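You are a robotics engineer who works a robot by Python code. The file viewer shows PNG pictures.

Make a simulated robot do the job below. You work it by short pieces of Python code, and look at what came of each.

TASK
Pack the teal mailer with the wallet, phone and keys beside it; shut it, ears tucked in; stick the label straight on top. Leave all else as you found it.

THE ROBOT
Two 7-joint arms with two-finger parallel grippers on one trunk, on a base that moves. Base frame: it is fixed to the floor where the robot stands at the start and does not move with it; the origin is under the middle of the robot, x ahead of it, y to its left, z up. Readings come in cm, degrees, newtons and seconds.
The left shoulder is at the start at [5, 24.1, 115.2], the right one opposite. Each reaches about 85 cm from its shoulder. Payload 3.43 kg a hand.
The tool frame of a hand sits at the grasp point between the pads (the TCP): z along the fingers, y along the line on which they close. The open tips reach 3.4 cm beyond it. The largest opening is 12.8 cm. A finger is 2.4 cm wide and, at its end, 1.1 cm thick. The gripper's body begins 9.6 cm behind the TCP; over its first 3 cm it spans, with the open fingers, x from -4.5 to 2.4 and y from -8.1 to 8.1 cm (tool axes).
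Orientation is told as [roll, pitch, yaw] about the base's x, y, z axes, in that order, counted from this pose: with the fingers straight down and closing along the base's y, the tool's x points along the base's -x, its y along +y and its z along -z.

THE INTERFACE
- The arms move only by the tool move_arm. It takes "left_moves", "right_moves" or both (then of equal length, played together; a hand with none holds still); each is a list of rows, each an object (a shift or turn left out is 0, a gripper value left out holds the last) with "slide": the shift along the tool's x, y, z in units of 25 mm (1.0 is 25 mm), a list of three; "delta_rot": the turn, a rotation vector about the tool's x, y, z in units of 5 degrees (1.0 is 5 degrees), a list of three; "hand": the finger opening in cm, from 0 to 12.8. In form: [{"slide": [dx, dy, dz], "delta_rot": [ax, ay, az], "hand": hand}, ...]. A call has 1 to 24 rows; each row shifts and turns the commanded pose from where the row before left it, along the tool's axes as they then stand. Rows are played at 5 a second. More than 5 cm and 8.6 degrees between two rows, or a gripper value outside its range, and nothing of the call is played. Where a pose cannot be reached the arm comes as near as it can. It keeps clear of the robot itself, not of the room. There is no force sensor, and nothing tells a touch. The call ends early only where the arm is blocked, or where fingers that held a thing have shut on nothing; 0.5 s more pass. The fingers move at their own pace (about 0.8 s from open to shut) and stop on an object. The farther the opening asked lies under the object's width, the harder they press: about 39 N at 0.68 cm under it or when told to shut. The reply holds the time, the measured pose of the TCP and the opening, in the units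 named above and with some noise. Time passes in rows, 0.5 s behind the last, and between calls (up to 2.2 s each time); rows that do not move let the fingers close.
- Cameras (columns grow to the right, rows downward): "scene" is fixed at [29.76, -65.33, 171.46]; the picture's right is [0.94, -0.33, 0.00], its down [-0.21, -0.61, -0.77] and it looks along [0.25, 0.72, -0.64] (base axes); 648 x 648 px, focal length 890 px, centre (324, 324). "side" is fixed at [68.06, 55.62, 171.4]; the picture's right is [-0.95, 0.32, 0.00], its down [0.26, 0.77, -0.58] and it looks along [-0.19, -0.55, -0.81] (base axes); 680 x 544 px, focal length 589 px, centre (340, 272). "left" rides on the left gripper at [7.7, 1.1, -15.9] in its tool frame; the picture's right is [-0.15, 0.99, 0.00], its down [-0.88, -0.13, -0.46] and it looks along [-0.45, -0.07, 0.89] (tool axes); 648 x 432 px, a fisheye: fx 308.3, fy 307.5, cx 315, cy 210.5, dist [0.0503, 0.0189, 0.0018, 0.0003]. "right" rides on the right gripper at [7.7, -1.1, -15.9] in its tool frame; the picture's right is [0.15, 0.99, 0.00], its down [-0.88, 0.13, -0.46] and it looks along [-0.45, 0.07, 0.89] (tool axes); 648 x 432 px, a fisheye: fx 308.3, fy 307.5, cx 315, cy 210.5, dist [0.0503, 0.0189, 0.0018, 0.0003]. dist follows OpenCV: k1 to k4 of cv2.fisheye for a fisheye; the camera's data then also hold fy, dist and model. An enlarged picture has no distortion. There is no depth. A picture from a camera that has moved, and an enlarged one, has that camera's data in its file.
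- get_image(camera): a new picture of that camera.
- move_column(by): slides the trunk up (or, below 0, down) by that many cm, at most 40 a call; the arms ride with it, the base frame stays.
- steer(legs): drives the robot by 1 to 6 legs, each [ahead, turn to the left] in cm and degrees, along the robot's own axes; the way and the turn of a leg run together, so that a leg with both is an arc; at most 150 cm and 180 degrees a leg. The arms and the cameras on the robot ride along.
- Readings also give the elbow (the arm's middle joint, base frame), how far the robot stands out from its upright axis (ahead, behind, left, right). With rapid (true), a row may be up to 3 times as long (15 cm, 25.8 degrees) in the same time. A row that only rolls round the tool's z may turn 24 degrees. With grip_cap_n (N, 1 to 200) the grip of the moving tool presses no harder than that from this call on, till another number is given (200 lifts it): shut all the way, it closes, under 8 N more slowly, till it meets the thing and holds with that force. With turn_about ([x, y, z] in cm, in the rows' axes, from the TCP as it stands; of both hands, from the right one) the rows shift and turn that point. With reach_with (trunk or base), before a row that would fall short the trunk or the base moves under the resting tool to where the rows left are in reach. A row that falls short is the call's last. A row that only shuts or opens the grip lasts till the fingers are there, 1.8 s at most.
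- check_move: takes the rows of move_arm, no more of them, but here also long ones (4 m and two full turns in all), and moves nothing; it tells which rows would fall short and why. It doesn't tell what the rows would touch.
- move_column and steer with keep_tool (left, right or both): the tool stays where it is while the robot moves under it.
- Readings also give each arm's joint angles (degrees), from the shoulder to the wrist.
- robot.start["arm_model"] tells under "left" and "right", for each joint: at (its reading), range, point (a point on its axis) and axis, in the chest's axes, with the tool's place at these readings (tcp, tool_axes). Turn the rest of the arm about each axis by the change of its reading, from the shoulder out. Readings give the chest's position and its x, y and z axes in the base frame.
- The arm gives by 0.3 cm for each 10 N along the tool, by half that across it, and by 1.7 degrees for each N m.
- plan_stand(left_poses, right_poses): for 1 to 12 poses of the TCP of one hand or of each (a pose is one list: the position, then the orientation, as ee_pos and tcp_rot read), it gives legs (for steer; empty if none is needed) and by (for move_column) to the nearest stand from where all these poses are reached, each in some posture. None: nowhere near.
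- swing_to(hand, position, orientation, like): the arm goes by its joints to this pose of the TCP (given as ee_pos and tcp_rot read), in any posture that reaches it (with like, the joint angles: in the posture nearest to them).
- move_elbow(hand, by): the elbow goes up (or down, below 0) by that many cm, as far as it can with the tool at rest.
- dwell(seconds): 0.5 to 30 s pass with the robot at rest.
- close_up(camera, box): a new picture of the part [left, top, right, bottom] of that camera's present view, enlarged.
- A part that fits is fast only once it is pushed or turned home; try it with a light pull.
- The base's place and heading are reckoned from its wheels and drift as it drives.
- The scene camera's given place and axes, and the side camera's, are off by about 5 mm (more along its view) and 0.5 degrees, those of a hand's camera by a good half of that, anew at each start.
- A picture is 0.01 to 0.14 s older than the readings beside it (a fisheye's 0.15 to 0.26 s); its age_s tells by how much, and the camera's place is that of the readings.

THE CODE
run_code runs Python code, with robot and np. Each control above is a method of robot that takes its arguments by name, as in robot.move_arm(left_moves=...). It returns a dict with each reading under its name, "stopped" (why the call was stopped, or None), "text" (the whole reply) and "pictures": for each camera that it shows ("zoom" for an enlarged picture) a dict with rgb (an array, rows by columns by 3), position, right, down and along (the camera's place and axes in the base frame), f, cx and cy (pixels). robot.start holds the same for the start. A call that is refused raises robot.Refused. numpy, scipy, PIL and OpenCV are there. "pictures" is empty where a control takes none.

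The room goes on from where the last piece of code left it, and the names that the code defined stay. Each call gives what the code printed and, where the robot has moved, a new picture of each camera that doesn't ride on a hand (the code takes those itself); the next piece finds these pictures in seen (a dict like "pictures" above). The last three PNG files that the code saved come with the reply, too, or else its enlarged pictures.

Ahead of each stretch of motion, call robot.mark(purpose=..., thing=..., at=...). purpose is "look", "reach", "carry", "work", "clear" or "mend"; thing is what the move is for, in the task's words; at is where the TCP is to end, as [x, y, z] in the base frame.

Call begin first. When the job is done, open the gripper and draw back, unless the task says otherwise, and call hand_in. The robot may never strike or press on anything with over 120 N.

Request:
begin()

```text
The code runs in /workdir/runs/start0.
t: 0.0
left_ee_pos: [37.48, 23.15, 105.05]
left_tcp_rot: [-0.1, 0.0, 0.1]
left_gripper_width: 12.82
left_joint angles: [103.2, 55.3, -78.9, 117.3, 107.3, -105.7, 65.2]
left_elbow: [23.65, 48.57, 120.06]
right_ee_pos: [45.67, -51.65, 97.81]
right_tcp_rot: [-0.1, 0.0, 0.1]
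right_gripper_width: 12.81
right_joint angles: [75.7, 70.6, -58.7, 79.3, 81.8, -106.5, 6.3]
right_elbow: [16.81, -53.05, 113.21]
trunk travel left (down, up): [-32.3, 7.8]
robot x, y, heading: [-0.15, 0.18, 0.1]
stands out: [50.2, 28.0, 54.9, 59.7]
chest position: [0.13, 0.0, 115.15]
chest axes: [[1.0, 0.0, 0.0], [0.0, 1.0, 0.0], [0.0, 0.0, 1.0]]
at 0 s; pictures: scene, side
```

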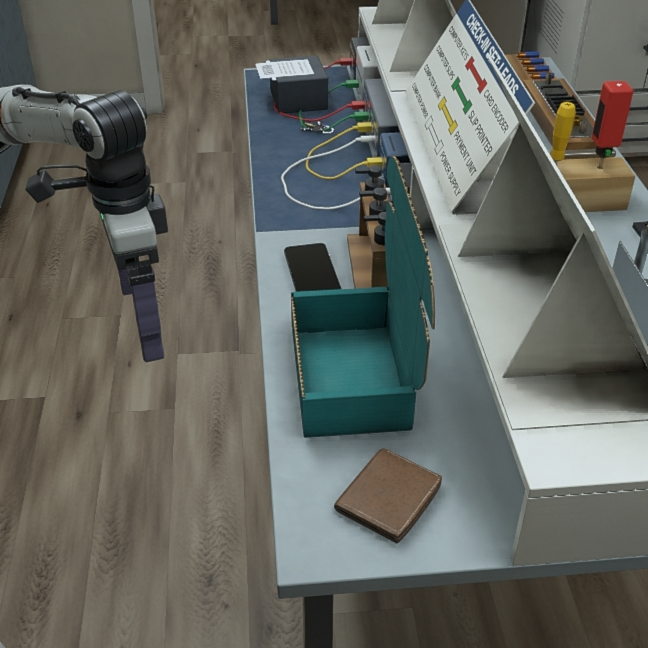

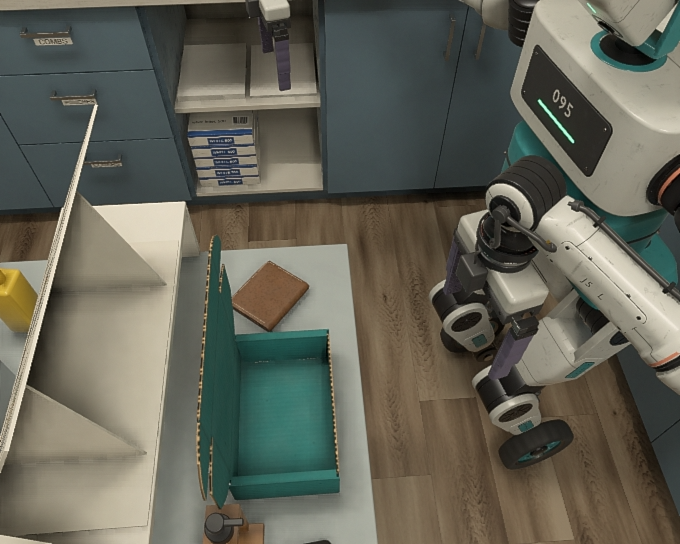

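```python
print(robot.start.keys())
for k,v in robot.start.items():
    if k not in('pictures',): print(k,v)
for c,p in robot.start['pictures'].items():
    print(c,{k:v for k,v in p.items() if k!='rgb'})
from PIL import Image
def save(p,n): Image.fromarray(p['rgb'].astype(np.uint8)).save(n)
r=robot.get_image(camera='left'); save(r['pictures']['left'],'l.png'); print({k:v for k,v in r['pictures']['left'].items() if k!='rgb'})
r=robot.get_image(camera='right'); save(r['pictures']['right'],'r.png')
r=robot.close_up(camera='scene',box=[240,140,480,460]); save(r['pictures']['zoom'],'z.png');print({k:v for k,v in r['pictures']['zoom'].items() if k!='rgb'})
```

```text
dict_keys(['stopped', 'text', 't', 'left_ee_pos', 'left_tcp_rot', 'left_gripper_width', 'left_joint angles', 'left_elbow', 'right_ee_pos', 'right_tcp_rot', 'right_gripper_width', 'right_joint angles', 'right_elbow', 'trunk travel left (down, up)', 'robot x, y, heading', 'stands out', 'chest position', 'chest axes', 'pictures', 'arm_model'])
stopped None
text t: 0.0
left_ee_pos: [37.48, 23.15, 105.05]
left_tcp_rot: [-0.1, 0.0, 0.1]
left_gripper_width: 12.82
left_joint angles: [103.2, 55.3, -78.9, 117.3, 107.3, -105.7, 65.2]
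left_elbow: [23.65, 48.57, 120.06]
right_ee_pos: [45.67, -51.65, 97.81]
right_tcp_rot: [-0.1, 0.0, 0.1]
right_gripper_width: 12.81
right_joint angles: [75.7, 70.6, -58.7, 79.3, 81.8, -106.5, 6.3]
right_elbow: [16.81, -53.05, 113.21]
trunk travel left (down, up): [-32.3, 7.8]
robot x, y, heading: [-0.15, 0.18, 0.1]
stands out: [50.2, 28.0, 54.9, 59.7]
chest position: [0.13, 0.0, 115.15]
chest axes: [[1.0, 0.0, 0.0], [0.0, 1.0, 0.0], [0.0, 0.0, 1.0]]
t 0.0
left_ee_pos [37.48, 23.15, 105.05]
left_tcp_rot [-0.1, 0.0, 0.1]
left_gripper_width 12.82
left_joint angles [103.2, 55.3, -78.9, 117.3, 107.3, -105.7, 65.2]
left_elbow [23.65, 48.57, 120.06]
right_ee_pos [45.67, -51.65, 97.81]
right_tcp_rot [-0.1, 0.0, 0.1]
right_gripper_width 12.81
right_joint angles [75.7, 70.6, -58.7, 79.3, 81.8, -106.5, 6.3]
right_elbow [16.81, -53.05, 113.21]
trunk travel left (down, up) [-32.3, 7.8]
robot x, y, heading [-0.15, 0.18, 0.1]
stands out [50.2, 28.0, 54.9, 59.7]
chest position [0.13, 0.0, 115.15]
chest axes [[1.0, 0.0, 0.0], [0.0, 1.0, 0.0], [0.0, 0.0, 1.0]]
arm_model {'left': {'at': [103.21, 55.34, -78.86, 117.32, 107.33, -105.68, 65.25], 'range': [[-66.0, 170.0], [-23.0, 147.0], [-147.0, 147.0], [2.0, 144.0], [-164.0, 164.0], [-115.0, 115.0], [-172.0, 172.0]], 'point': [[5.0, 17.67, 0.0], [5.0, 24.11, 0.0], [10.15, 31.76, 1.21], [23.65, 48.5, 4.77], [29.19, 41.06, 7.95], [37.45, 23.25, 13.49], [37.45, 23.24, 7.99]], 'axis': [[0.0, -1.0, 0.0], [-0.2285, 0.0, 0.9735], [-0.5536, -0.8226, -0.13], [0.379, -0.1099, -0.9189], [-0.4047, 0.8733, -0.2713], [-0.9073, -0.4204, 0.0003], [-0.0001, 0.0011, 1.0]], 'slides': [False, False, False, False, False, False, False], 'tcp': [37.45, 23.22, -10.11], 'tool_axes': [[-1.0, -0.0019, -0.0001], [-0.0019, 1.0, -0.0011], [0.0001, -0.0011, -1.0]]}, 'right':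 {'at': [75.71, 70.58, -58.71, 79.28, 81.8, -106.5, 6.26], 'range': [[-66.0, 170.0], [-23.0, 147.0], [-147.0, 147.0], [2.0, 144.0], [-164.0, 164.0], [-115.0, 115.0], [-172.0, 172.0]], 'point': [[5.0, -17.68, 0.0], [5.0, -24.12, 0.0], [8.0, -32.89, -0.76], [16.81, -52.78, -1.94], [26.26, -53.74, 0.51], [45.7, -51.63, 6.3], [45.7, -51.62, 0.8]], 'axis': [[0.0, -1.0, 0.0], [-0.2468, 0.0, -0.9691], [0.3223, -0.9431, -0.0821], [-0.2637, -0.1727, 0.949], [0.9533, 0.1038, 0.2838], [0.1084, -0.9941, -0.0005], [-0.0002, 0.0005, -1.0]], 'slides': [False, False, False, False, False, False, False], 'tcp': [45.7, -51.62, -17.3], 'tool_axes': [[-1.0, 0.0007, 0.0002], [0.0007, 1.0, 0.0005], [-0.0002, 0.0005, -1.0]]}}
scene {'position': array([ 29.76, -65.33, 171.46]), 'right': array([ 0.9431, -0.3325,  0.    ]), 'down': array([-0.2137, -0.6061, -0.7661]), 'along': array([ 0.2547,  0.7226, -0.6427]), 'f': 890.2, 'cx': 324.0, 'cy': 324.0, 'age_s': 0.07}
right {'position': array([ 37.98, -52.69, 113.6 ]), 'right': array([-1.449e-01,  9.894e-01,  4.000e-04]), 'down': array([0.8807, 0.1289, 0.4558]), 'along': array([ 0.4509,  0.0664, -0.8901]), 'f': 308.3, 'cx': 315.0, 'cy': 210.5, 'fy': 307.5, 'dist': array([0.0503, 0.0189, 0.0018, 0.0003]), 'model': 'fisheye', 'age_s': 0.212}
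left {'position': array([ 29.7 ,  24.41, 120.92]), 'right': array([ 1.438e-01,  9.896e-01, -6.000e-04]), 'down': array([ 0.8804, -0.1276,  0.4567]), 'along': array([ 0.4519, -0.0662, -0.8896]), 'f': 308.3, 'cx': 315.0, 'cy': 210.5, 'fy': 307.5, 'dist': array([0.0503, 0.0189, 0.0018, 0.0003]), 'model': 'fisheye', 'age_s': 0.209}
side {'position': array([ 68.06,  55.62, 171.4 ]), 'right': array([-0.9475,  0.3199,  0.    ]), 'down': array([ 0.26  ,  0.7701, -0.5825]), 'along': array([-0.1863, -0.5519, -0.8129]), 'f': 589.4, 'cx': 340.0, 'cy': 272.0, 'age_s': 0.076}
{'position': array([ 29.7 ,  24.41, 120.92]), 'right': array([ 1.438e-01,  9.896e-01, -6.000e-04]), 'down': array([ 0.8804, -0.1276,  0.4567]), 'along': array([ 0.4519, -0.0662, -0.8896]), 'f': 308.3, 'cx': 315.0, 'cy': 210.5, 'fy': 307.5, 'dist': array([0.0503, 0.0189, 0.0018, 0.0003]), 'model': 'fisheye', 'age_s': 0.209}
{'position': array([ 29.76, -65.33, 171.46]), 'right': array([ 0.9431, -0.3325,  0.    ]), 'down': array([-0.2137, -0.6061, -0.7661]), 'along': array([ 0.2547,  0.7226, -0.6427]), 'f': 1802.6, 'cx': 251.1, 'cy': 372.6, 'age_s': 0.07}
at 0 s; pictures: l.png, r.png, z.png
```

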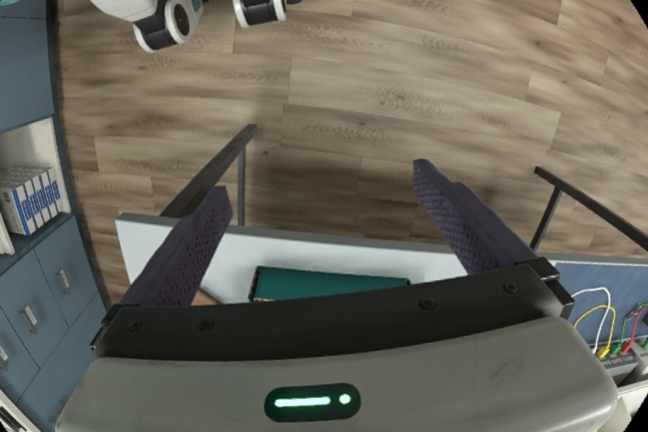

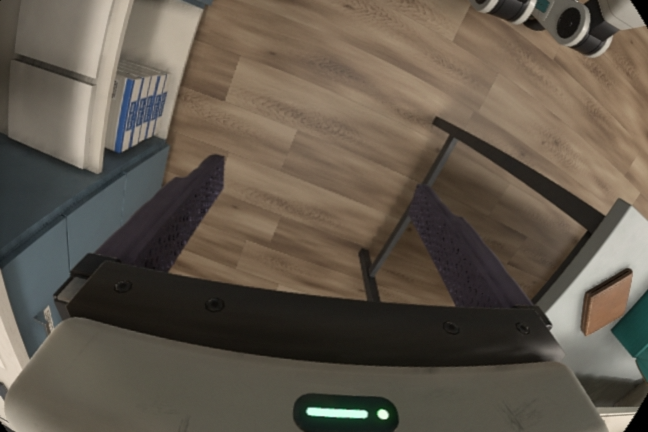

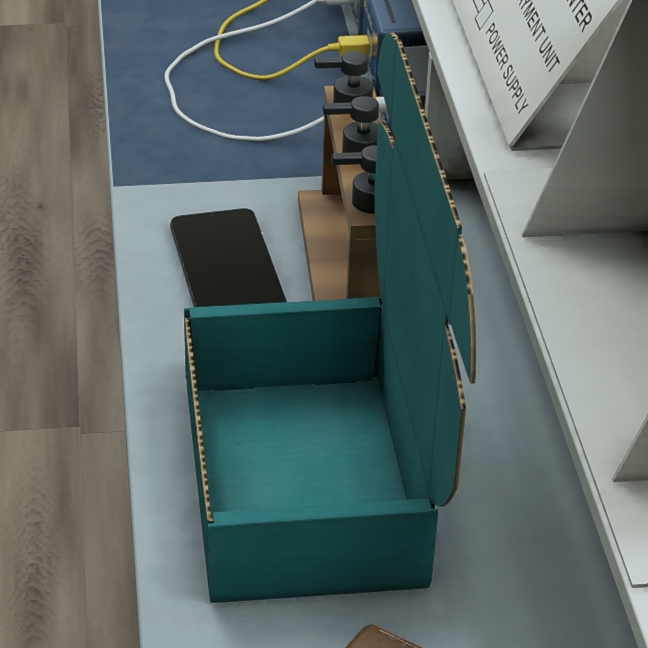

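```python
def zoom(cam,box,n):
    r=robot.close_up(camera=cam,box=box); p=r['pictures']['zoom']; save(p,n); return p
z1=zoom('scene',[240,40,400,200],'z1.png')
z2=zoom('side',[170,330,400,544],'z2.png')
z3=zoom('scene',[270,150,430,310],'z3.png')
```

```text
at 0 s; pictures: z1.png, z2.png, z3.png
```

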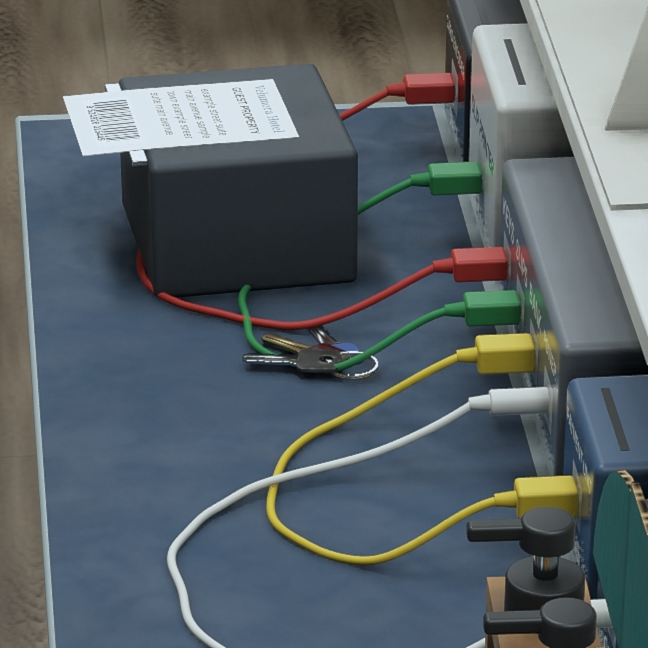

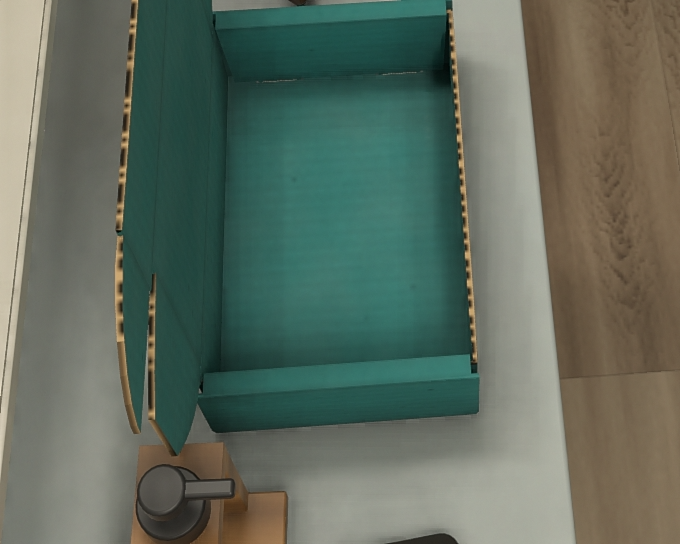

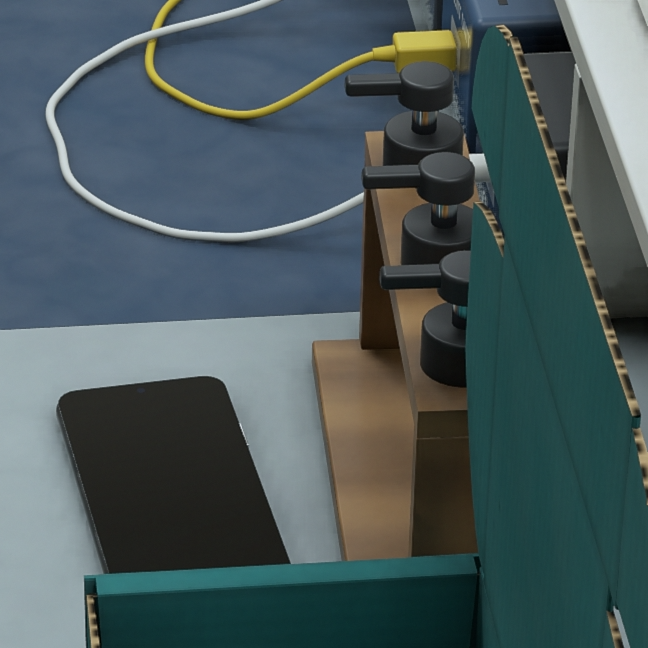

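```python
z1=zoom('scene',[290,100,345,155],'z1.png')
z2=zoom('scene',[250,45,335,130],'z2.png')
z3=zoom('side',[180,220,360,400],'z3.png')
```

```text
at 0 s; pictures: z1.png, z2.png, z3.png
```

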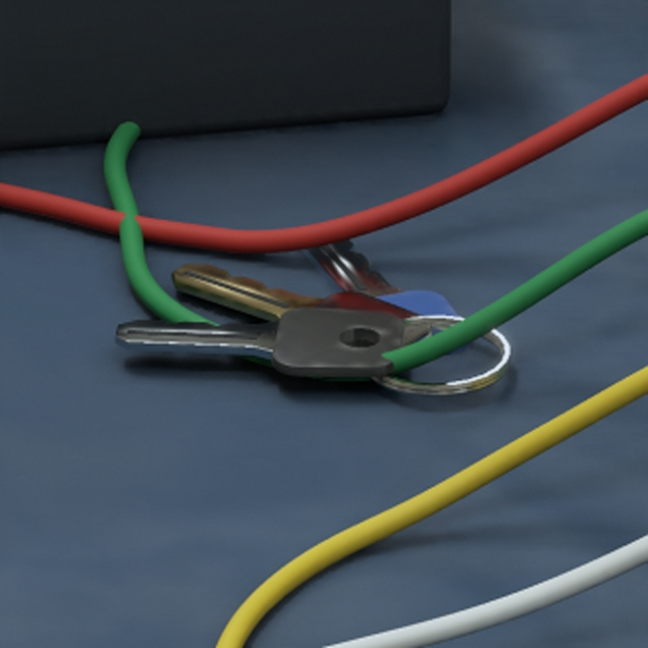

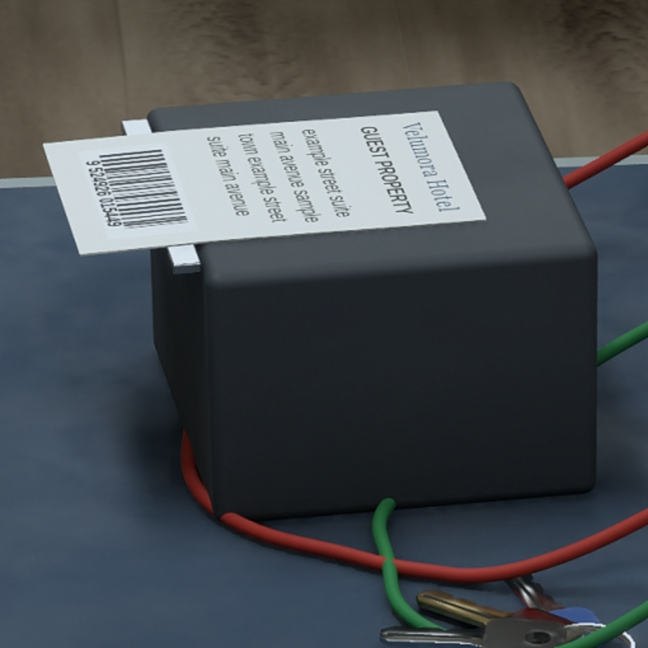

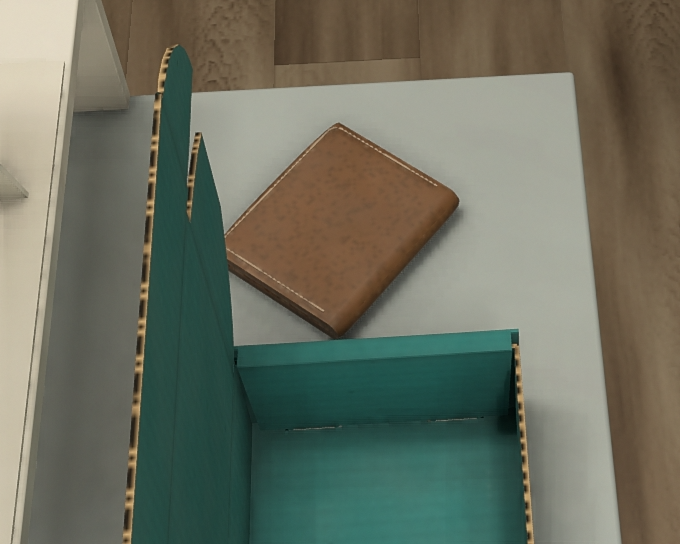

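```python
import cv2
from scipy.spatial.transform import Rotation as Rot
def ray(p,u,v):
    if p.get('model')=='fisheye':
        K=np.array([[p['f'],0,p['cx']],[0,p['fy'],p['cy']],[0,0,1.]])
        xd=(u-p['cx'])/p['f']; yd=(v-p['cy'])/p['fy']; td=np.hypot(xd,yd); k=p['dist']; t=td
        for _ in range(30):
            t-= (t*(1+k[0]*t**2+k[1]*t**4+k[2]*t**6+k[3]*t**8)-td)/(1+3*k[0]*t**2+5*k[1]*t**4+7*k[2]*t**6+9*k[3]*t**8)
        s=np.sin(t)/max(td,1e-9)
        d=p['right']*xd*s+p['down']*yd*s+p['along']*np.cos(t)
    else:
        d=p['right']*(u-p['cx'])/p['f']+p['down']*(v-p['cy'])/p.get('fy',p['f'])+p['along']
    return np.array(p['position'],float),d/np.linalg.norm(d)
def proj(p,X):
    X=np.array(X,float)-p['position']; x=X@p['right']; y=X@p['down']; z=X@p['along']
    if p.get('model')=='fisheye':
        r=np.hypot(x,y); t=np.arctan2(r,z); k=p['dist']; td=t*(1+k[0]*t**2+k[1]*t**4+k[2]*t**6+k[3]*t**8)
        return np.stack([p['cx']+p['f']*td*x/r,p['cy']+p['fy']*td*y/r],-1)
    return np.stack([p['cx']+p['f']*x/z,p['cy']+p.get('fy',p['f'])*y/z],-1)
def onz(p,u,v,z):
    o,d=ray(p,u,v); return o+d*(z-o[2])/d[2]
def onplane(p,u,v,P,n):
    o,d=ray(p,u,v); n=np.array(n,float); return o+d*((np.array(P)-o)@n)/(d@n)
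def tri(*obs):
    A=np.zeros((3,3)); b=np.zeros(3); R=[]
    for p,u,v in obs:
        o,d=ray(p,u,v); M=np.eye(3)-np.outer(d,d); A+=M; b+=M@o; R.append((o,M))
    X=np.linalg.solve(A,b)
    return X.round(2),[round(float(np.linalg.norm(M@(X-o))),2) for o,M in R]
np.set_printoptions(precision=2,suppress=True)
A1=zoom('scene',[280,280,440,440],'z1.png')
A2=zoom('side',[190,320,390,510],'z2.png')
A3=zoom('scene',[320,435,450,565],'z3.png')
print(A2['rgb'].shape)
```

```text
(544, 680, 3)
at 0 s; pictures: z1.png, z2.png, z3.png
```

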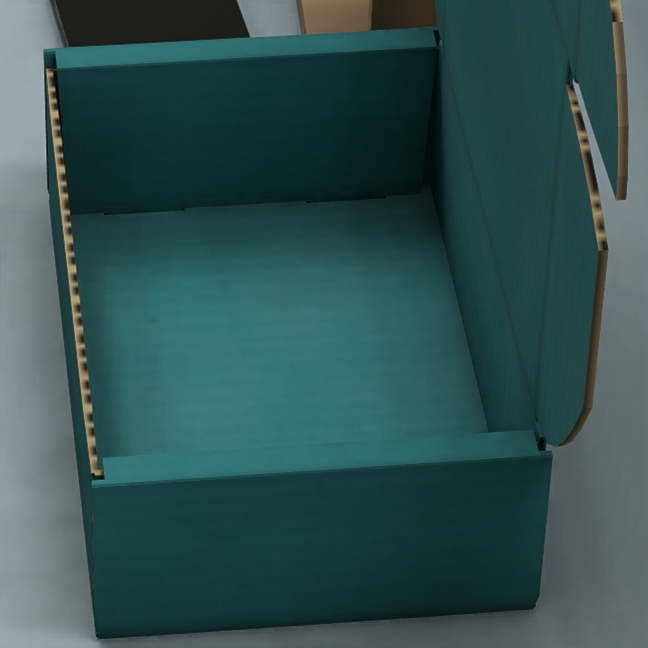

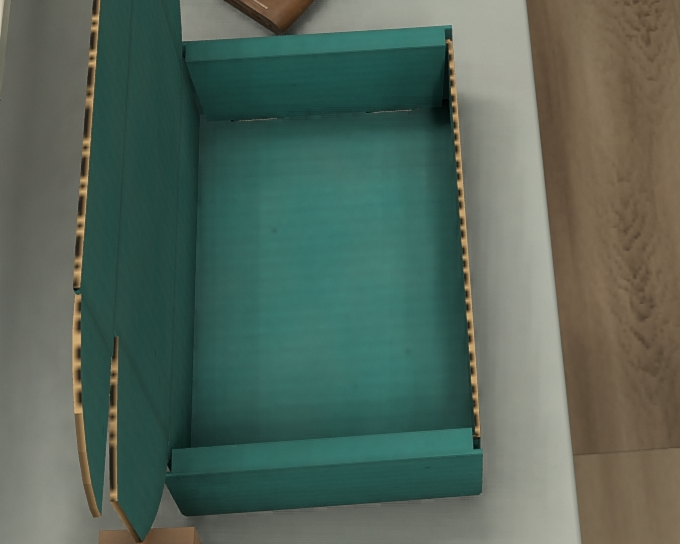

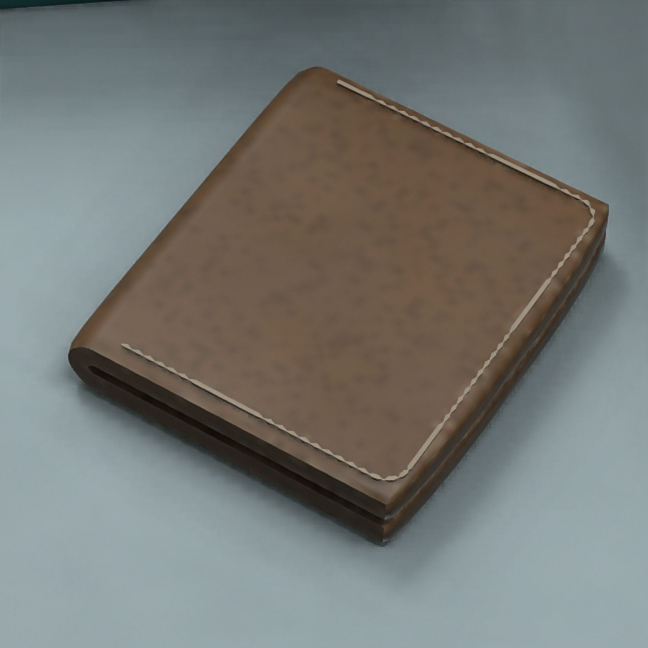

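```python
S0=robot.start['pictures']['scene']; D0=robot.start['pictures']['side']
print('front right top outer',tri((A1,92,482),(A2,452,26)))
print('back right top outer',tri((A1,551,452),(A2,183,42)))
print('front left top outer',tri((A1,44,50),(A2,482,451)))
print('back left top outer',tri((A1,438,28),(A2,165,474)))
print('front wall top right end',tri((A1,97,474),(A2,450,41)))
print('front wall top left end',tri((A1,51,70),(A2,477,436)))
print('table corner',tri((S0,278,586),(D0,347,244)))
print('wallet stitch', tri((A3,123,346),(z3,437,185)), tri((A3,337,81),(z3,324,310)),tri((A3,392,479),(z3,338,126)))
B1=zoom('scene',[350,145,470,265],'z1.png')
B2=zoom('scene',[350,260,490,400],'z2.png')
B3=zoom('side',[150,370,300,520],'z3.png')
```

```text
front right top outer (array([54.42, 11.35, 91.51]), [0.47, 0.47])
back right top outer (array([68.52,  7.76, 91.63]), [0.47, 0.47])
front left top outer (array([60.  , 33.36, 91.03]), [0.58, 0.58])
back left top outer (array([74.13, 29.77, 91.17]), [0.75, 0.75])
front wall top right end (array([54.77, 11.99, 91.14]), [0.45, 0.45])
front wall top left end (array([59.98, 32.53, 90.73]), [0.57, 0.57])
table corner (array([44.45, -9.11, 84.34]), [0.35, 0.35])
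wallet stitch (array([55.09, -2.26, 86.3 ]), [0.44, 0.44]) (array([63.31,  3.88, 86.3 ]), [0.55, 0.55]) (array([59.54, -8.1 , 86.49]), [0.38, 0.38])
at 0 s; pictures: z1.png, z2.png, z3.png
```

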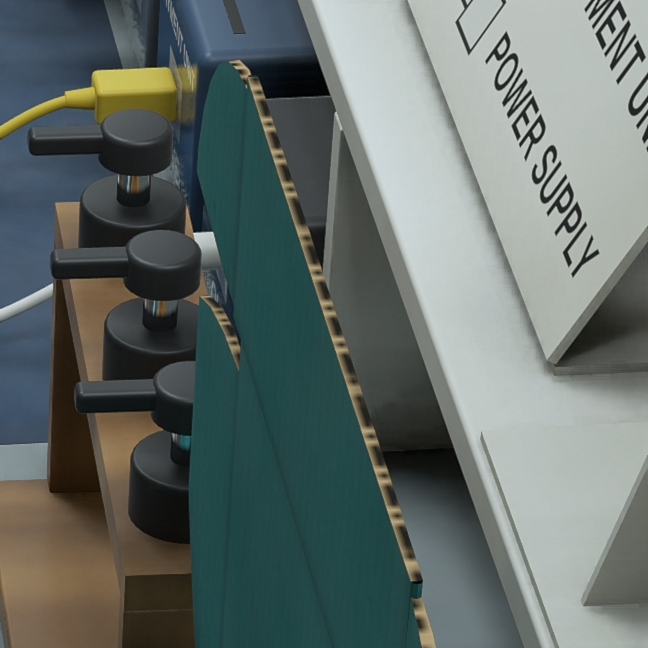

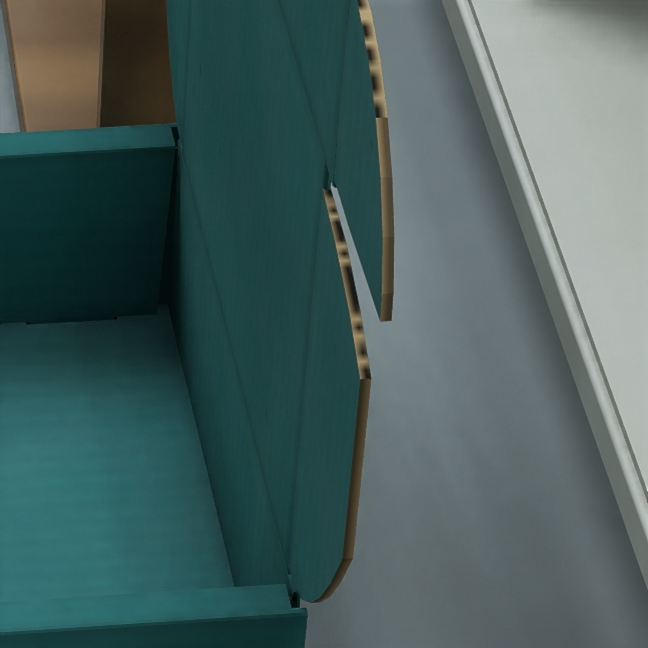

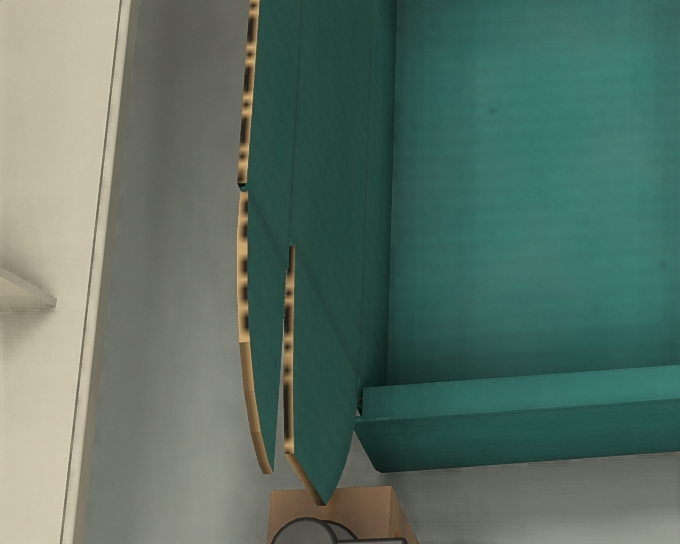

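```python
print('flap top left',tri((B1,249,78),(B3,242,184)))
print('left notch',tri((B1,240,368),(B3,292,246)))
print('left dust top corner',tri((B1,203,297),(B3,289,453)))
print('right dust top corner',tri((B2,365,378),(z3,199,133)))
for z in (84.4,):
    print('table edge',[onz(S0,u,v,z) for u,v in [(278,586),(256,233),(245,69)]],[onz(D0,u,v,z) for u,v in [(347,244),(376,543)]])
    print('phone',[onz(S0,u,v,z+.8) for u,v in [(284,248),(325,243),(296,290),(341,288)]])
    print('keys',[onz(S0,u,v,z+.8) for u,v in [(300,128),(319,129),(333,130)]])
    print('dispenser base',[onz(S0,u,v,z) for u,v in [(278,113),(328,109)]])
    print('rack',[onz(S0,u,v,z+1) for u,v in [(347,235)]],[onz(D0,u,v,z+1) for u,v in [(264,523)]])
    print('shelf foot',[onz(S0,u,v,z) for u,v in [(514,565),(648,556)]], onz(D0,199,257,z))
print('shelf top corner',tri((S0,527,490),(D0,186,202)))
print('floor: cabinets right',[onz(D0,u,v,0) for u,v in [(200,203),(485,192)]],'behind',[onz(D0,u,v,0) for u,v in [(620,395),(672,520)]])
print('floor scene',[onz(S0,u,v,0) for u,v in [(0,205),(20,150),(162,112),(275,24)]])
C1=zoom('scene',[0,0,324,324],'z1.png')
C2=zoom('side',[400,180,680,500],'z2.png')
C3=zoom('scene',[90,240,220,370],'z3.png')
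```

```text
flap top left (array([ 73.96,  29.35, 112.77]), [0.71, 0.71])
left notch (array([ 73.72,  28.37, 105.02]), [0.7, 0.7])
left dust top corner (array([ 75.22,  34.12, 103.41]), [0.74, 0.74])
right dust top corner (array([ 67.38,   3.48, 104.  ]), [0.52, 0.52])
table edge [array([44.11, -9.03, 84.4 ]), array([61.31, 59.61, 84.4 ]), array([ 77.53, 125.09,  84.4 ])] [array([44.8 , -9.16, 84.4 ]), array([58.03, 41.27, 84.4 ])]
phone [array([64.21, 52.61, 85.2 ]), array([71.19, 51.7 , 85.2 ]), array([62.55, 41.01, 85.2 ]), array([69.43, 39.13, 85.2 ])]
keys [array([80.04, 92.08, 85.2 ]), array([83.57, 90.38, 85.2 ]), array([86.11, 89.03, 85.2 ])]
dispenser base [array([ 78.21, 101.47,  84.4 ]), array([88.83, 99.69, 84.4 ])]
rack [array([75.43, 52.43, 85.4 ])] [array([71.84, 34.12, 85.4 ])]
shelf foot [array([ 70.53, -15.4 ,  84.4 ]), array([ 85.8 , -19.48,  84.4 ])] [ 71.74 -15.02  84.4 ]
shelf top corner (array([ 70.5 , -15.59,  98.19]), [0.6, 0.6])
floor: cabinets right [array([  69.98, -109.64,    0.  ]), array([-38.14, -79.32,   0.  ])] behind [array([-38.72,  11.74,   0.  ]), array([-30.86,  47.9 ,  -0.  ])]
floor scene [array([ 10.72, 228.1 ,   0.  ]), array([ 20.86, 266.7 ,   0.  ]), array([ 79.67, 280.18,   0.  ]), array([152.3 , 356.12,   0.  ])]
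at 0 s; pictures: z1.png, z2.png, z3.png
```

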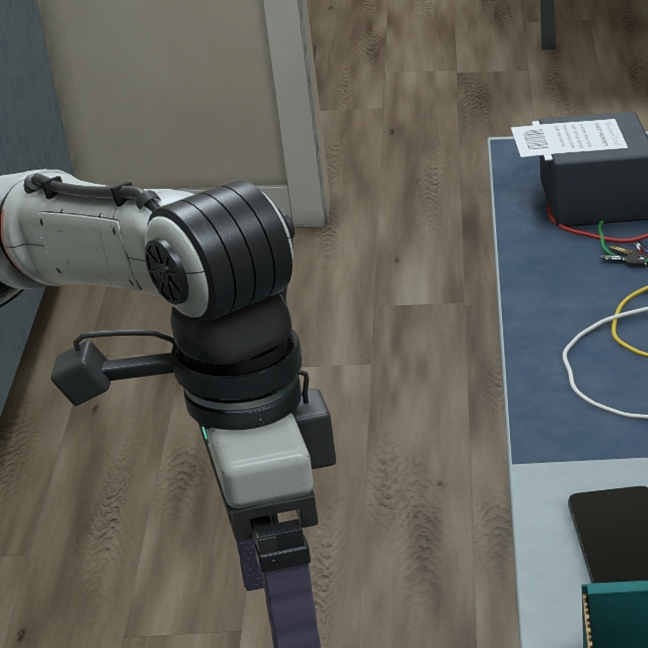

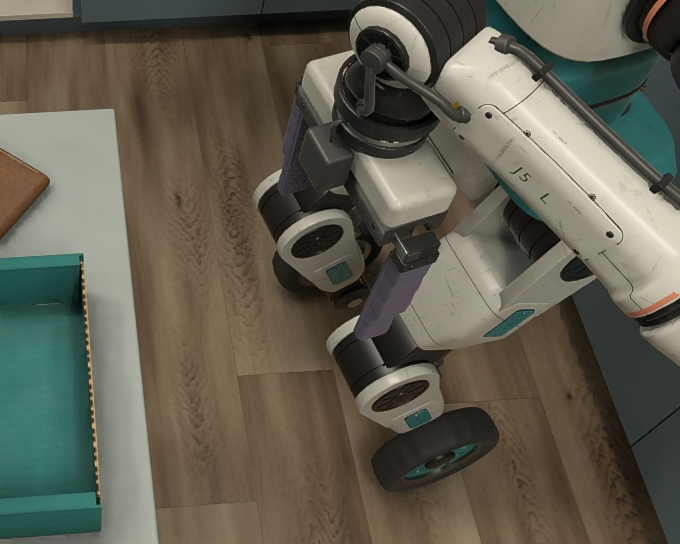

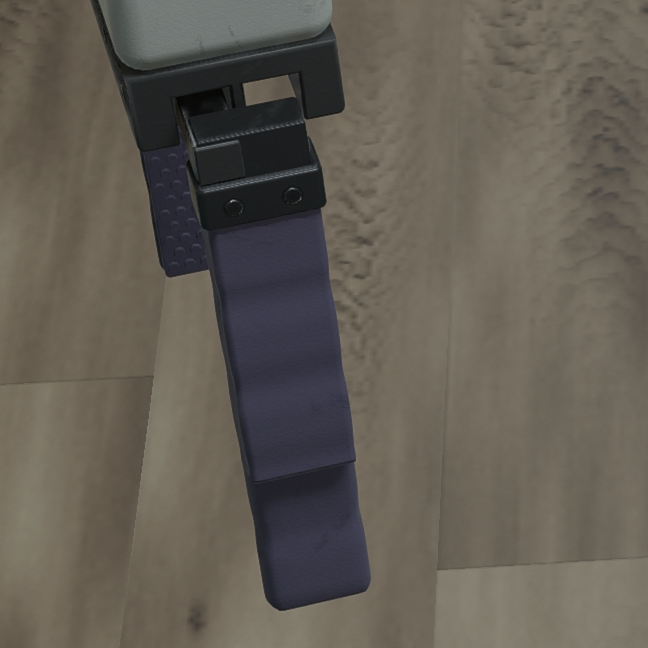

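```python
from scipy.optimize import least_squares
AM=robot.start['arm_model']
def Rz(a): return Rot.from_euler('z',a,degrees=True).as_matrix()
def Ry(a): return Rot.from_euler('y',a,degrees=True).as_matrix()
def Rx(a): return Rot.from_euler('x',a,degrees=True).as_matrix()
R0=np.diag([-1.,1,-1])
def rpy2R(r): return Rot.from_euler('xyz',r,degrees=True).as_matrix()@R0
def R2rpy(R): return Rot.from_matrix(R@R0.T).as_euler('xyz',degrees=True)
def rod(ax,a):
    K=np.array([[0,-ax[2],ax[1]],[ax[2],0,-ax[0]],[-ax[1],ax[0],0]]); return np.eye(3)+np.sin(a)*K+(1-np.cos(a))*K@K
_AM={h:dict(at=np.array(AM[h]['at']),P=np.array(AM[h]['point']),A=np.array([np.array(a)/np.linalg.norm(a) for a in AM[h]['axis']]),tcp=np.array(AM[h]['tcp']),T=np.array(AM[h]['tool_axes']).T,rng=np.array(AM[h]['range'])) for h in AM}
def fk(h,q):
    m=_AM[h]; R=np.eye(3); t=np.zeros(3); pts=[]
    for i in range(7):
        pts.append(R@m['P'][i]+t)
        Ri=rod(m['A'][i],np.radians(q[i]-m['at'][i])); ti=m['P'][i]-Ri@m['P'][i]
        t=R@ti+t; R=R@Ri
    return R@m['tcp']+t,R@m['T'],np.array(pts)
def ik(h,p,R,q0,w=0.002):
    m=_AM[h]; lo=m['rng'][:,0]+3; hi=m['rng'][:,1]-3; q0=np.clip(q0,lo+.01,hi-.01)
    def f(q):
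        P,RR,_=fk(h,q); return np.r_[P-p,Rot.from_matrix(RR@R.T).as_rotvec()*30,(q-q0)*w]
    s=least_squares(f,q0,bounds=(lo,hi),max_nfev=60); return s.x,np.linalg.norm(s.fun[:6])
TY=-14.2; RT=Rz(TY)
def toT(X): return np.array(X)@RT
def frT(X): return np.array(X)@RT.T
print('wheels',toT(onz(D0,535,445,9)),toT(onz(D0,455,338,9)),onz(D0,535,445,9))
# dispenser
Zd=zoom('scene',[250,45,335,130],'z1.png')
b=onz(Zd,218,519,84.5); b2=onz(Zd,594,491,84.5); print(toT(b),toT(b2))
n=np.cross(b2-b,[0,0,1]); top=onplane(Zd,206,278,b,n); print('top',toT(top),toT(onplane(Zd,596,250,b,n)))
L=[onz(Zd,u,v,top[2]+.15) for u,v in [(79,255),(487,220),(439,111),(43,144)]]; print(toT(L))
print('pump',toT(tri((B1,78,395),(D0,243,521))[0]),tri((B1,78,395),(D0,243,521))[1])
print('wallet',toT([onz(A3,u,v,86.3) for u,v in [(72,348),(386,504),(608,205),(312,66)]]))
print('phone',toT([onz(S0,u,v,85.2) for u,v in [(284,248),(325,243),(296,290),(341,288)]]))
E1=zoom('side',[190,225,260,295],'z1.png')
E2=zoom('side',[440,230,540,390],'z2.png')
E3=zoom('side',[235,0,325,100],'z3.png')
```

```text
wheels [-6.52 18.26  9.  ] [  9.3 -17.2   9. ] [-1.84 19.3   9.  ]
[ 51.05 117.31  84.5 ] [ 61.61 118.05  84.5 ]
top [ 50.96 117.3   91.62] [ 61.65 118.05  91.64]
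[[ 47.58 118.73  91.77]
 [ 58.82 119.95  91.77]
 [ 58.06 127.26  91.77]
 [ 46.83 126.05  91.77]]
pump [61.56 53.54 99.16] [0.7, 0.7]
wallet [[52.29 11.38 86.3 ]
 [59.11  6.19 86.3 ]
 [65.97 14.59 86.3 ]
 [59.31 19.82 86.3 ]]
phone [[49.35 66.75 85.2 ]
 [56.33 67.58 85.2 ]
 [50.58 55.1  85.2 ]
 [57.71 54.96 85.2 ]]
at 0 s; pictures: z1.png, z2.png, z3.png
```

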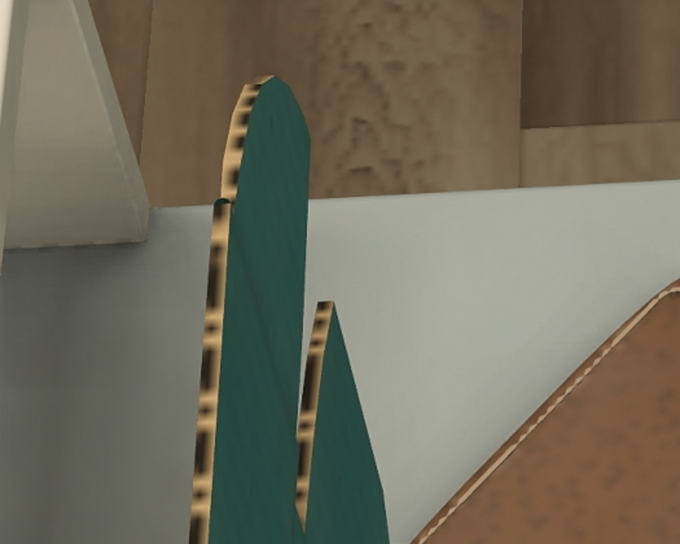

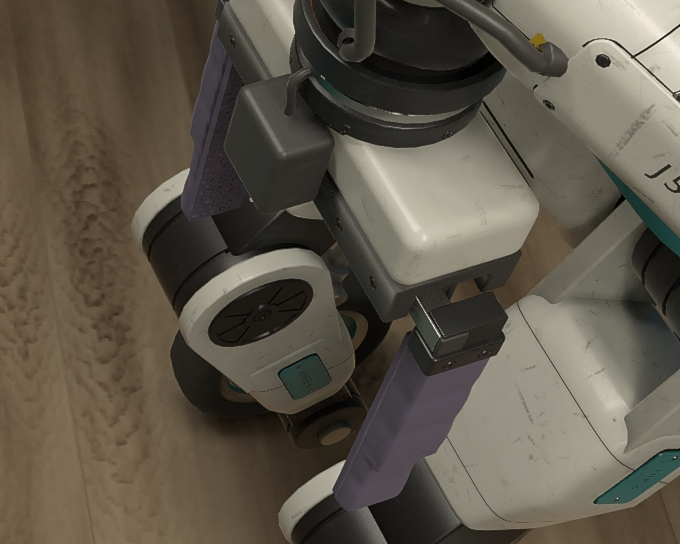

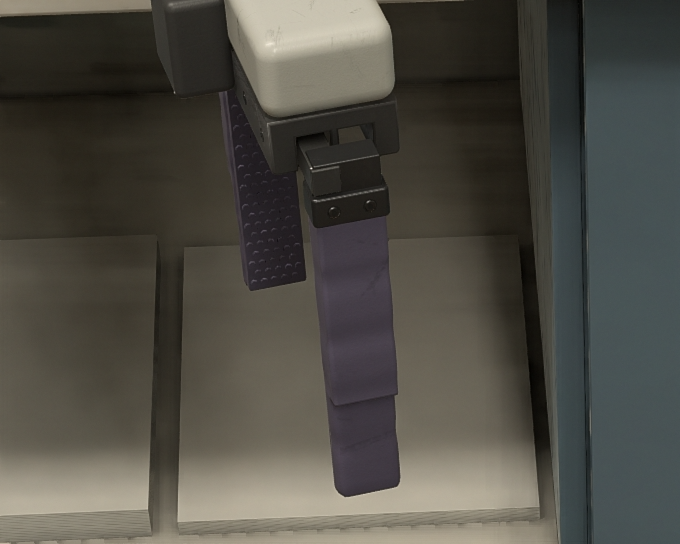

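```python
def overlay(p,polys,n,color=(255,0,0),scale=1):
    im=np.ascontiguousarray(p['rgb'].astype(np.uint8)).copy()
    if scale!=1: im=cv2.resize(im,None,fx=scale,fy=scale,interpolation=cv2.INTER_CUBIC)
    for P in polys:
        uv=proj(p,np.array(P,float).reshape(-1,3))*scale-0.5
        if len(uv)==1: cv2.circle(im,tuple(int(x) for x in np.round(uv[0]*16)),48,color,1,cv2.LINE_AA,4)
        else: cv2.polylines(im,[np.round(uv*16).astype(np.int32)],False,color,1,cv2.LINE_AA,4)
    Image.fromarray(im).save(n)
def fingers(p,R,w):
    out=[]
    for s in (1,-1):
        yi=s*w/2; yo=s*(w/2+1.1)
        out.append([[1.2,yi,3.4],[1.2,yo,3.4],[-1.2,yo,3.4],[-1.2,yi,3.4],[1.2,yi,3.4]])
        for x in (1.2,-1.2):
            out.append([[x,yi,3.4],[x,yi,0],[x,yi,-4],[x,yi,-8]]); out.append([[x,yo,3.4],[x,yo,0],[x,yo+s*.6,0]])
    return [np.array(o)@R.T+p for o in out]
st=robot.start
def pose(r,h): return np.array(r[h+'_ee_pos'],float),rpy2R(r[h+'_tcp_rot'])
overlay(C3,fingers(*pose(st,'left'),12.8),'z1.png')
overlay(E2,fingers(*pose(st,'left'),12.8),'z2.png')
overlay(E3,fingers(*pose(st,'right'),12.8),'z3.png')
```

```text
at 0 s; pictures: z1.png, z2.png, z3.png
```

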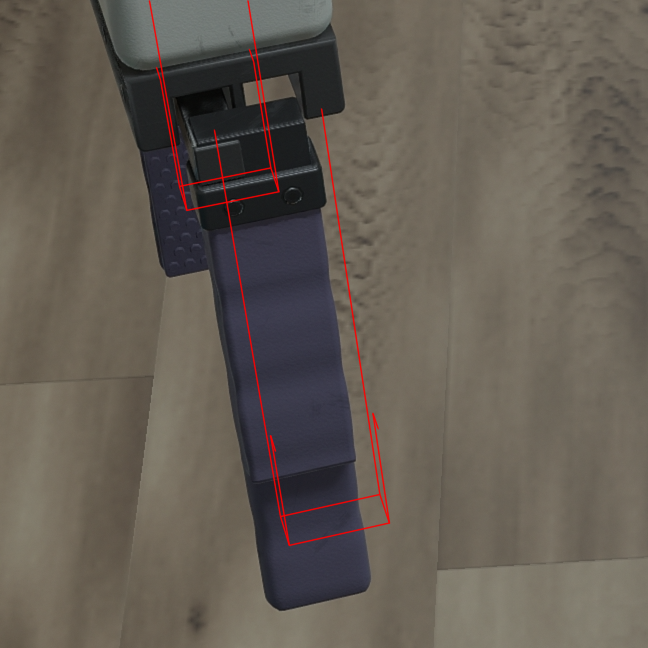

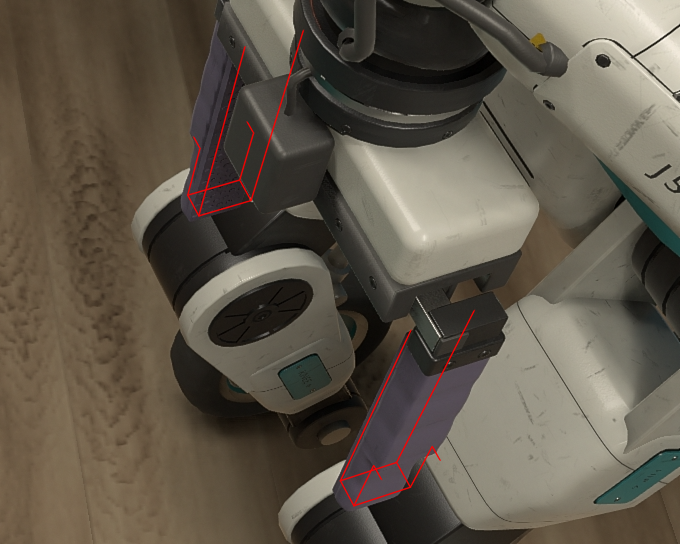

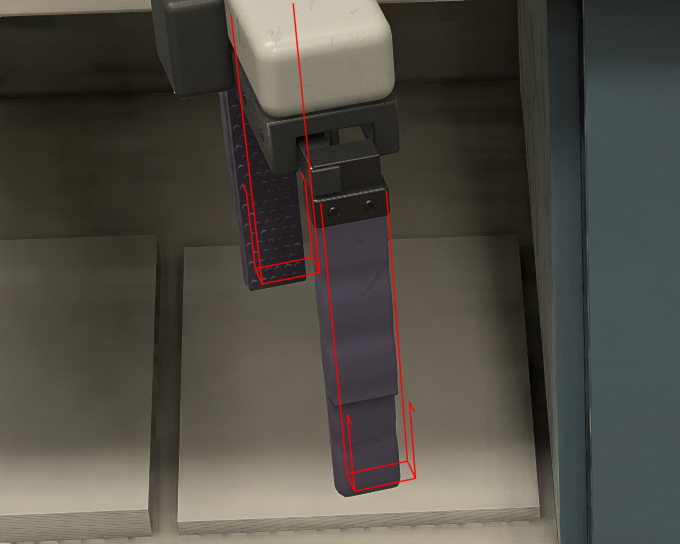

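```python
def camname(p):
    if np.allclose(p['position'],S0['position'],atol=.02): return 'scene'
    if np.allclose(p['position'],D0['position'],atol=.02): return 'side'
    return p.get('cam')
COR={k:np.zeros(6) for k in('scene','side','left','right')}
def fix(p,cor=None):
    c=(cor or COR)[p.get('cam') or camname(p)]; M=np.array([p['right'],p['down'],p['along']]).T
    q=dict(p); q['position']=p['position']+M@c[:3]; M2=M@Rot.from_rotvec(np.radians(c[3:])).as_matrix()
    q['right'],q['down'],q['along']=M2.T; return q
def tp(r,h,x): p,R=pose(r,h); return p+R@np.array(x,float)
KN=[(C3,322,603,tp(st,'left',[0,-7.45,3.35])),(C3,166,277,tp(st,'left',[1.2,6.4,3.4])),
(E2,349,511,tp(st,'left',[-1.15,7.45,3.35])),(E2,333,491,tp(st,'left',[-1.2,6.4,3.4])),(E2,193,222,tp(st,'left',[-1.2,-6.4,3.4])),
(E3,371,494,tp(st,'right',[0,7.45,3.35])),(E3,278,286,tp(st,'right',[0,-6.4,3.4]))]
SH={'FR':[(A1,92,482),(A2,452,26)],'BR':[(A1,551,452),(A2,183,42)],'FL':[(A1,44,50),(A2,482,451)],'BL':[(A1,438,28),(A2,165,474)],
'fwR':[(A1,97,474),(A2,450,41)],'fwL':[(A1,51,70),(A2,477,436)],'tc':[(S0,278,586),(D0,347,244)],
'w1':[(A3,123,346),(z3,437,185)],'w2':[(A3,337,81),(z3,324,310)],'w3':[(A3,392,479),(z3,338,126)],
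'flapL':[(B1,251,78),(B3,242,184)],'flapR':[(B1,416,582),(E1,222,204)],'notchL':[(B1,240,368),(B3,292,246)],'dustL':[(B1,203,297),(B3,289,453)],'dustR':[(B2,365,378),(E1,326,302)]}
def bundle(KN,SH,cams=('scene','side'),pr=1.0):
    def f(x):
        cor=dict(COR); cor.update({c:x[6*i:6*i+6] for i,c in enumerate(cams)}); res=[]
        for c in cams: res+=list(cor[c]/(np.array([.4,.4,.8,.45,.45,.45])*(pr if c in('scene','side') else .55)))
        for k in KN:
            p,u,v,X=k[:4]; o,d=ray(fix(p,cor),u,v); res+=list(np.cross(X-o,d)/(k[4] if len(k)>4 else .08))
        for obs in SH.values():
            A=np.zeros((3,3)); b=np.zeros(3); L=[]
            for p,u,v in obs:
                o,d=ray(fix(p,cor),u,v); M=np.eye(3)-np.outer(d,d); A+=M; b+=M@o; L.append((o,M))
            X=np.linalg.solve(A,b)
            for o,M in L: res+=list(M@(X-o)/.06)
        return np.array(res)
    s=least_squares(f,np.concatenate([COR[c] for c in cams]))
    for i,c in enumerate(cams): COR[c]=s.x[6*i:6*i+6]
    print('cost',s.cost,COR)
def T3(*obs):
    X,e=tri(*[(fix(p),u,v) for p,u,v in obs]); return toT(X),e
def Z(p,u,v,z): return toT(onz(fix(p),u,v,z))
bundle(KN,SH)
for k,o in SH.items(): print(k,T3(*o))
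```

```text
cost 10.940644197654816 {'scene': array([-0.36, -0.27,  0.1 ,  0.64,  0.43,  0.5 ]), 'side': array([-0.03,  0.18,  0.41,  0.3 ,  0.28, -0.13]), 'left': array([0., 0., 0., 0., 0., 0.]), 'right': array([0., 0., 0., 0., 0., 0.])}
FR (array([50.  , 24.92, 93.13]), [0.02, 0.02])
BR (array([64.35, 24.78, 93.1 ]), [0.09, 0.09])
FL (array([50.14, 47.25, 93.08]), [0.02, 0.02])
BL (array([64.46, 47.15, 93.02]), [0.05, 0.05])
fwR (array([50.18, 25.61, 92.78]), [0.01, 0.01])
fwL (array([50.32, 46.46, 92.77]), [0.01, 0.01])
tc (array([45.24,  2.85, 85.9 ]), [0.03, 0.03])
w1 (array([53.83, 11.97, 87.82]), [0.02, 0.02])
w2 (array([60.25, 19.81, 87.86]), [0.04, 0.04])
w3 (array([59.48,  7.39, 87.91]), [0.05, 0.05])
flapL (array([ 64.52,  46.85, 114.17]), [0.01, 0.01])
flapR (array([ 64.4 ,  25.25, 114.21]), [0.01, 0.01])
notchL (array([ 64.46,  45.8 , 106.55]), [0.0, 0.0])
dustL (array([ 64.52,  51.61, 105.09]), [0.01, 0.01])
dustR (array([ 64.35,  20.42, 105.17]), [0.01, 0.01])
at 0 s; pictures: none, as the robot has not moved
```

```python
print('earR tip',T3((B2,381,320),(E1,310,138)))
print('earL tip',T3((B3,272,472),(B1,197,165)))
def onU(p,u,v,U): return toT(onplane(fix(p),u,v,frT([U,0,0]),frT([1,0,0])))
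print('earL outline',[onU(B3,u,v,64.53) for u,v in [(243,192),(243,250),(244,342),(250,390),(258,432),(267,473),(292,246),(289,453),(322,503)]])
print('earR outline',[onU(B2,u,v,64.37) for u,v in [(382,118),(387,178),(388,238),(386,320),(328,190),(365,378),(348,560),(330,590),(315,602),(297,598)]])
W=np.array([Z(A3,u,v,87.7) for u,v in [(72,348),(386,504),(608,205),(312,66)]]); print('wallet',W,W.mean(0),[np.linalg.norm(W[i]-W[i-1]) for i in range(4)],[np.degrees(np.arctan2(*(W[i]-W[i-1])[[1,0]])) for i in range(4)])
print('wallet bottom',Z(A3,383,545,86.0))
print('phone',[Z(S0,u,v,86.8) for u,v in [(284,248),(325,243),(296,290),(341,288)]],[Z(z2,u,v,86.8) for u,v in [(390,543),(448,535)]])
print('keys',[Z(S0,u,v,86.9) for u,v in [(300,128),(319,129),(333,130)]])
b=onz(fix(Zd),218,519,86.0); b2=onz(fix(Zd),594,491,86.0); print(toT(b),toT(b2))
n=np.cross(b2-b,[0,0,1]); top=onplane(fix(Zd),206,278,b,n); print('top',toT(top))
print([Z(Zd,u,v,top[2]+.15) for u,v in [(79,255),(487,220),(439,111),(43,144)]])
print('shelf',T3((S0,527,490),(D0,186,202)))
print('cabinet',[Z(D0,u,v,0) for u,v in [(620,395),(672,520)]],[Z(S0,u,v,0) for u,v in [(0,205),(20,150)]])
F1=zoom('side',[185,480,275,544],'z1.png')
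```

```text
earR tip (array([ 64.24,  19.06, 108.16]), [0.01, 0.01])
earL tip (array([ 64.42,  53.  , 108.25]), [0.02, 0.02])
earL outline [array([ 64.53,  46.95, 113.85]), array([ 64.53,  48.43, 113.37]), array([ 64.53,  50.69, 112.49]), array([ 64.53,  51.63, 111.31]), array([ 64.53,  52.35, 109.88]), array([ 64.53,  53.04, 108.28]), array([ 64.53,  45.69, 106.24]), array([ 64.53,  51.61, 105.08]), array([64.53, 51.5 , 98.94])]
earR outline [array([ 64.37,  21.27, 112.59]), array([ 64.37,  20.26, 111.55]), array([ 64.37,  19.63, 110.23]), array([ 64.37,  19.07, 108.15]), array([ 64.37,  26.07, 106.7 ]), array([ 64.37,  20.53, 105.07]), array([64.37, 20.49, 98.93]), array([64.37, 22.06, 96.39]), array([64.37, 23.57, 94.53]), array([64.37, 25.65, 92.71])]
wallet [[52.6  12.13 87.7 ]
 [59.31  6.85 87.7 ]
 [66.25 15.19 87.7 ]
 [59.69 20.53 87.7 ]] [59.46 13.68 87.7 ] [np.float64(10.986832557479353), np.float64(8.536521447353987), np.float64(10.848819944394371), np.float64(8.449712337881941)] [np.float64(-130.20242845536072), np.float64(-38.208166634051594), np.float64(50.23660853004156), np.float64(140.87398307246235)]
wallet bottom [59.34  6.97 86.  ]
phone [array([50.33, 67.85, 86.8 ]), array([57.32, 68.61, 86.8 ]), array([51.42, 56.02, 86.8 ]), array([58.53, 55.8 , 86.8 ])] [array([ 57.21, 116.13,  86.8 ]), array([ 58.84, 116.44,  86.8 ])]
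keys [array([ 56.52, 110.64,  86.9 ]), array([ 60.35, 109.78,  86.9 ]), array([ 63.15, 109.04,  86.9 ])]
[ 52.66 119.73  86.  ] [ 63.31 120.36  86.  ]
top [ 52.58 119.73  93.13]
[array([ 49.19, 121.25,  93.28]), array([ 60.54, 122.36,  93.28]), array([ 59.87, 129.93,  93.28]), array([ 48.53, 128.83,  93.28])]
shelf (array([71.86,  2.72, 99.2 ]), [0.13, 0.13])
cabinet [array([-41.68,   0.88,   0.  ]), array([-42.8 ,  37.98,   0.  ])] [array([-44.62, 232.71,   0.  ]), array([-44.04, 274.31,   0.  ])]
at 0 s; pictures: z1.png
```

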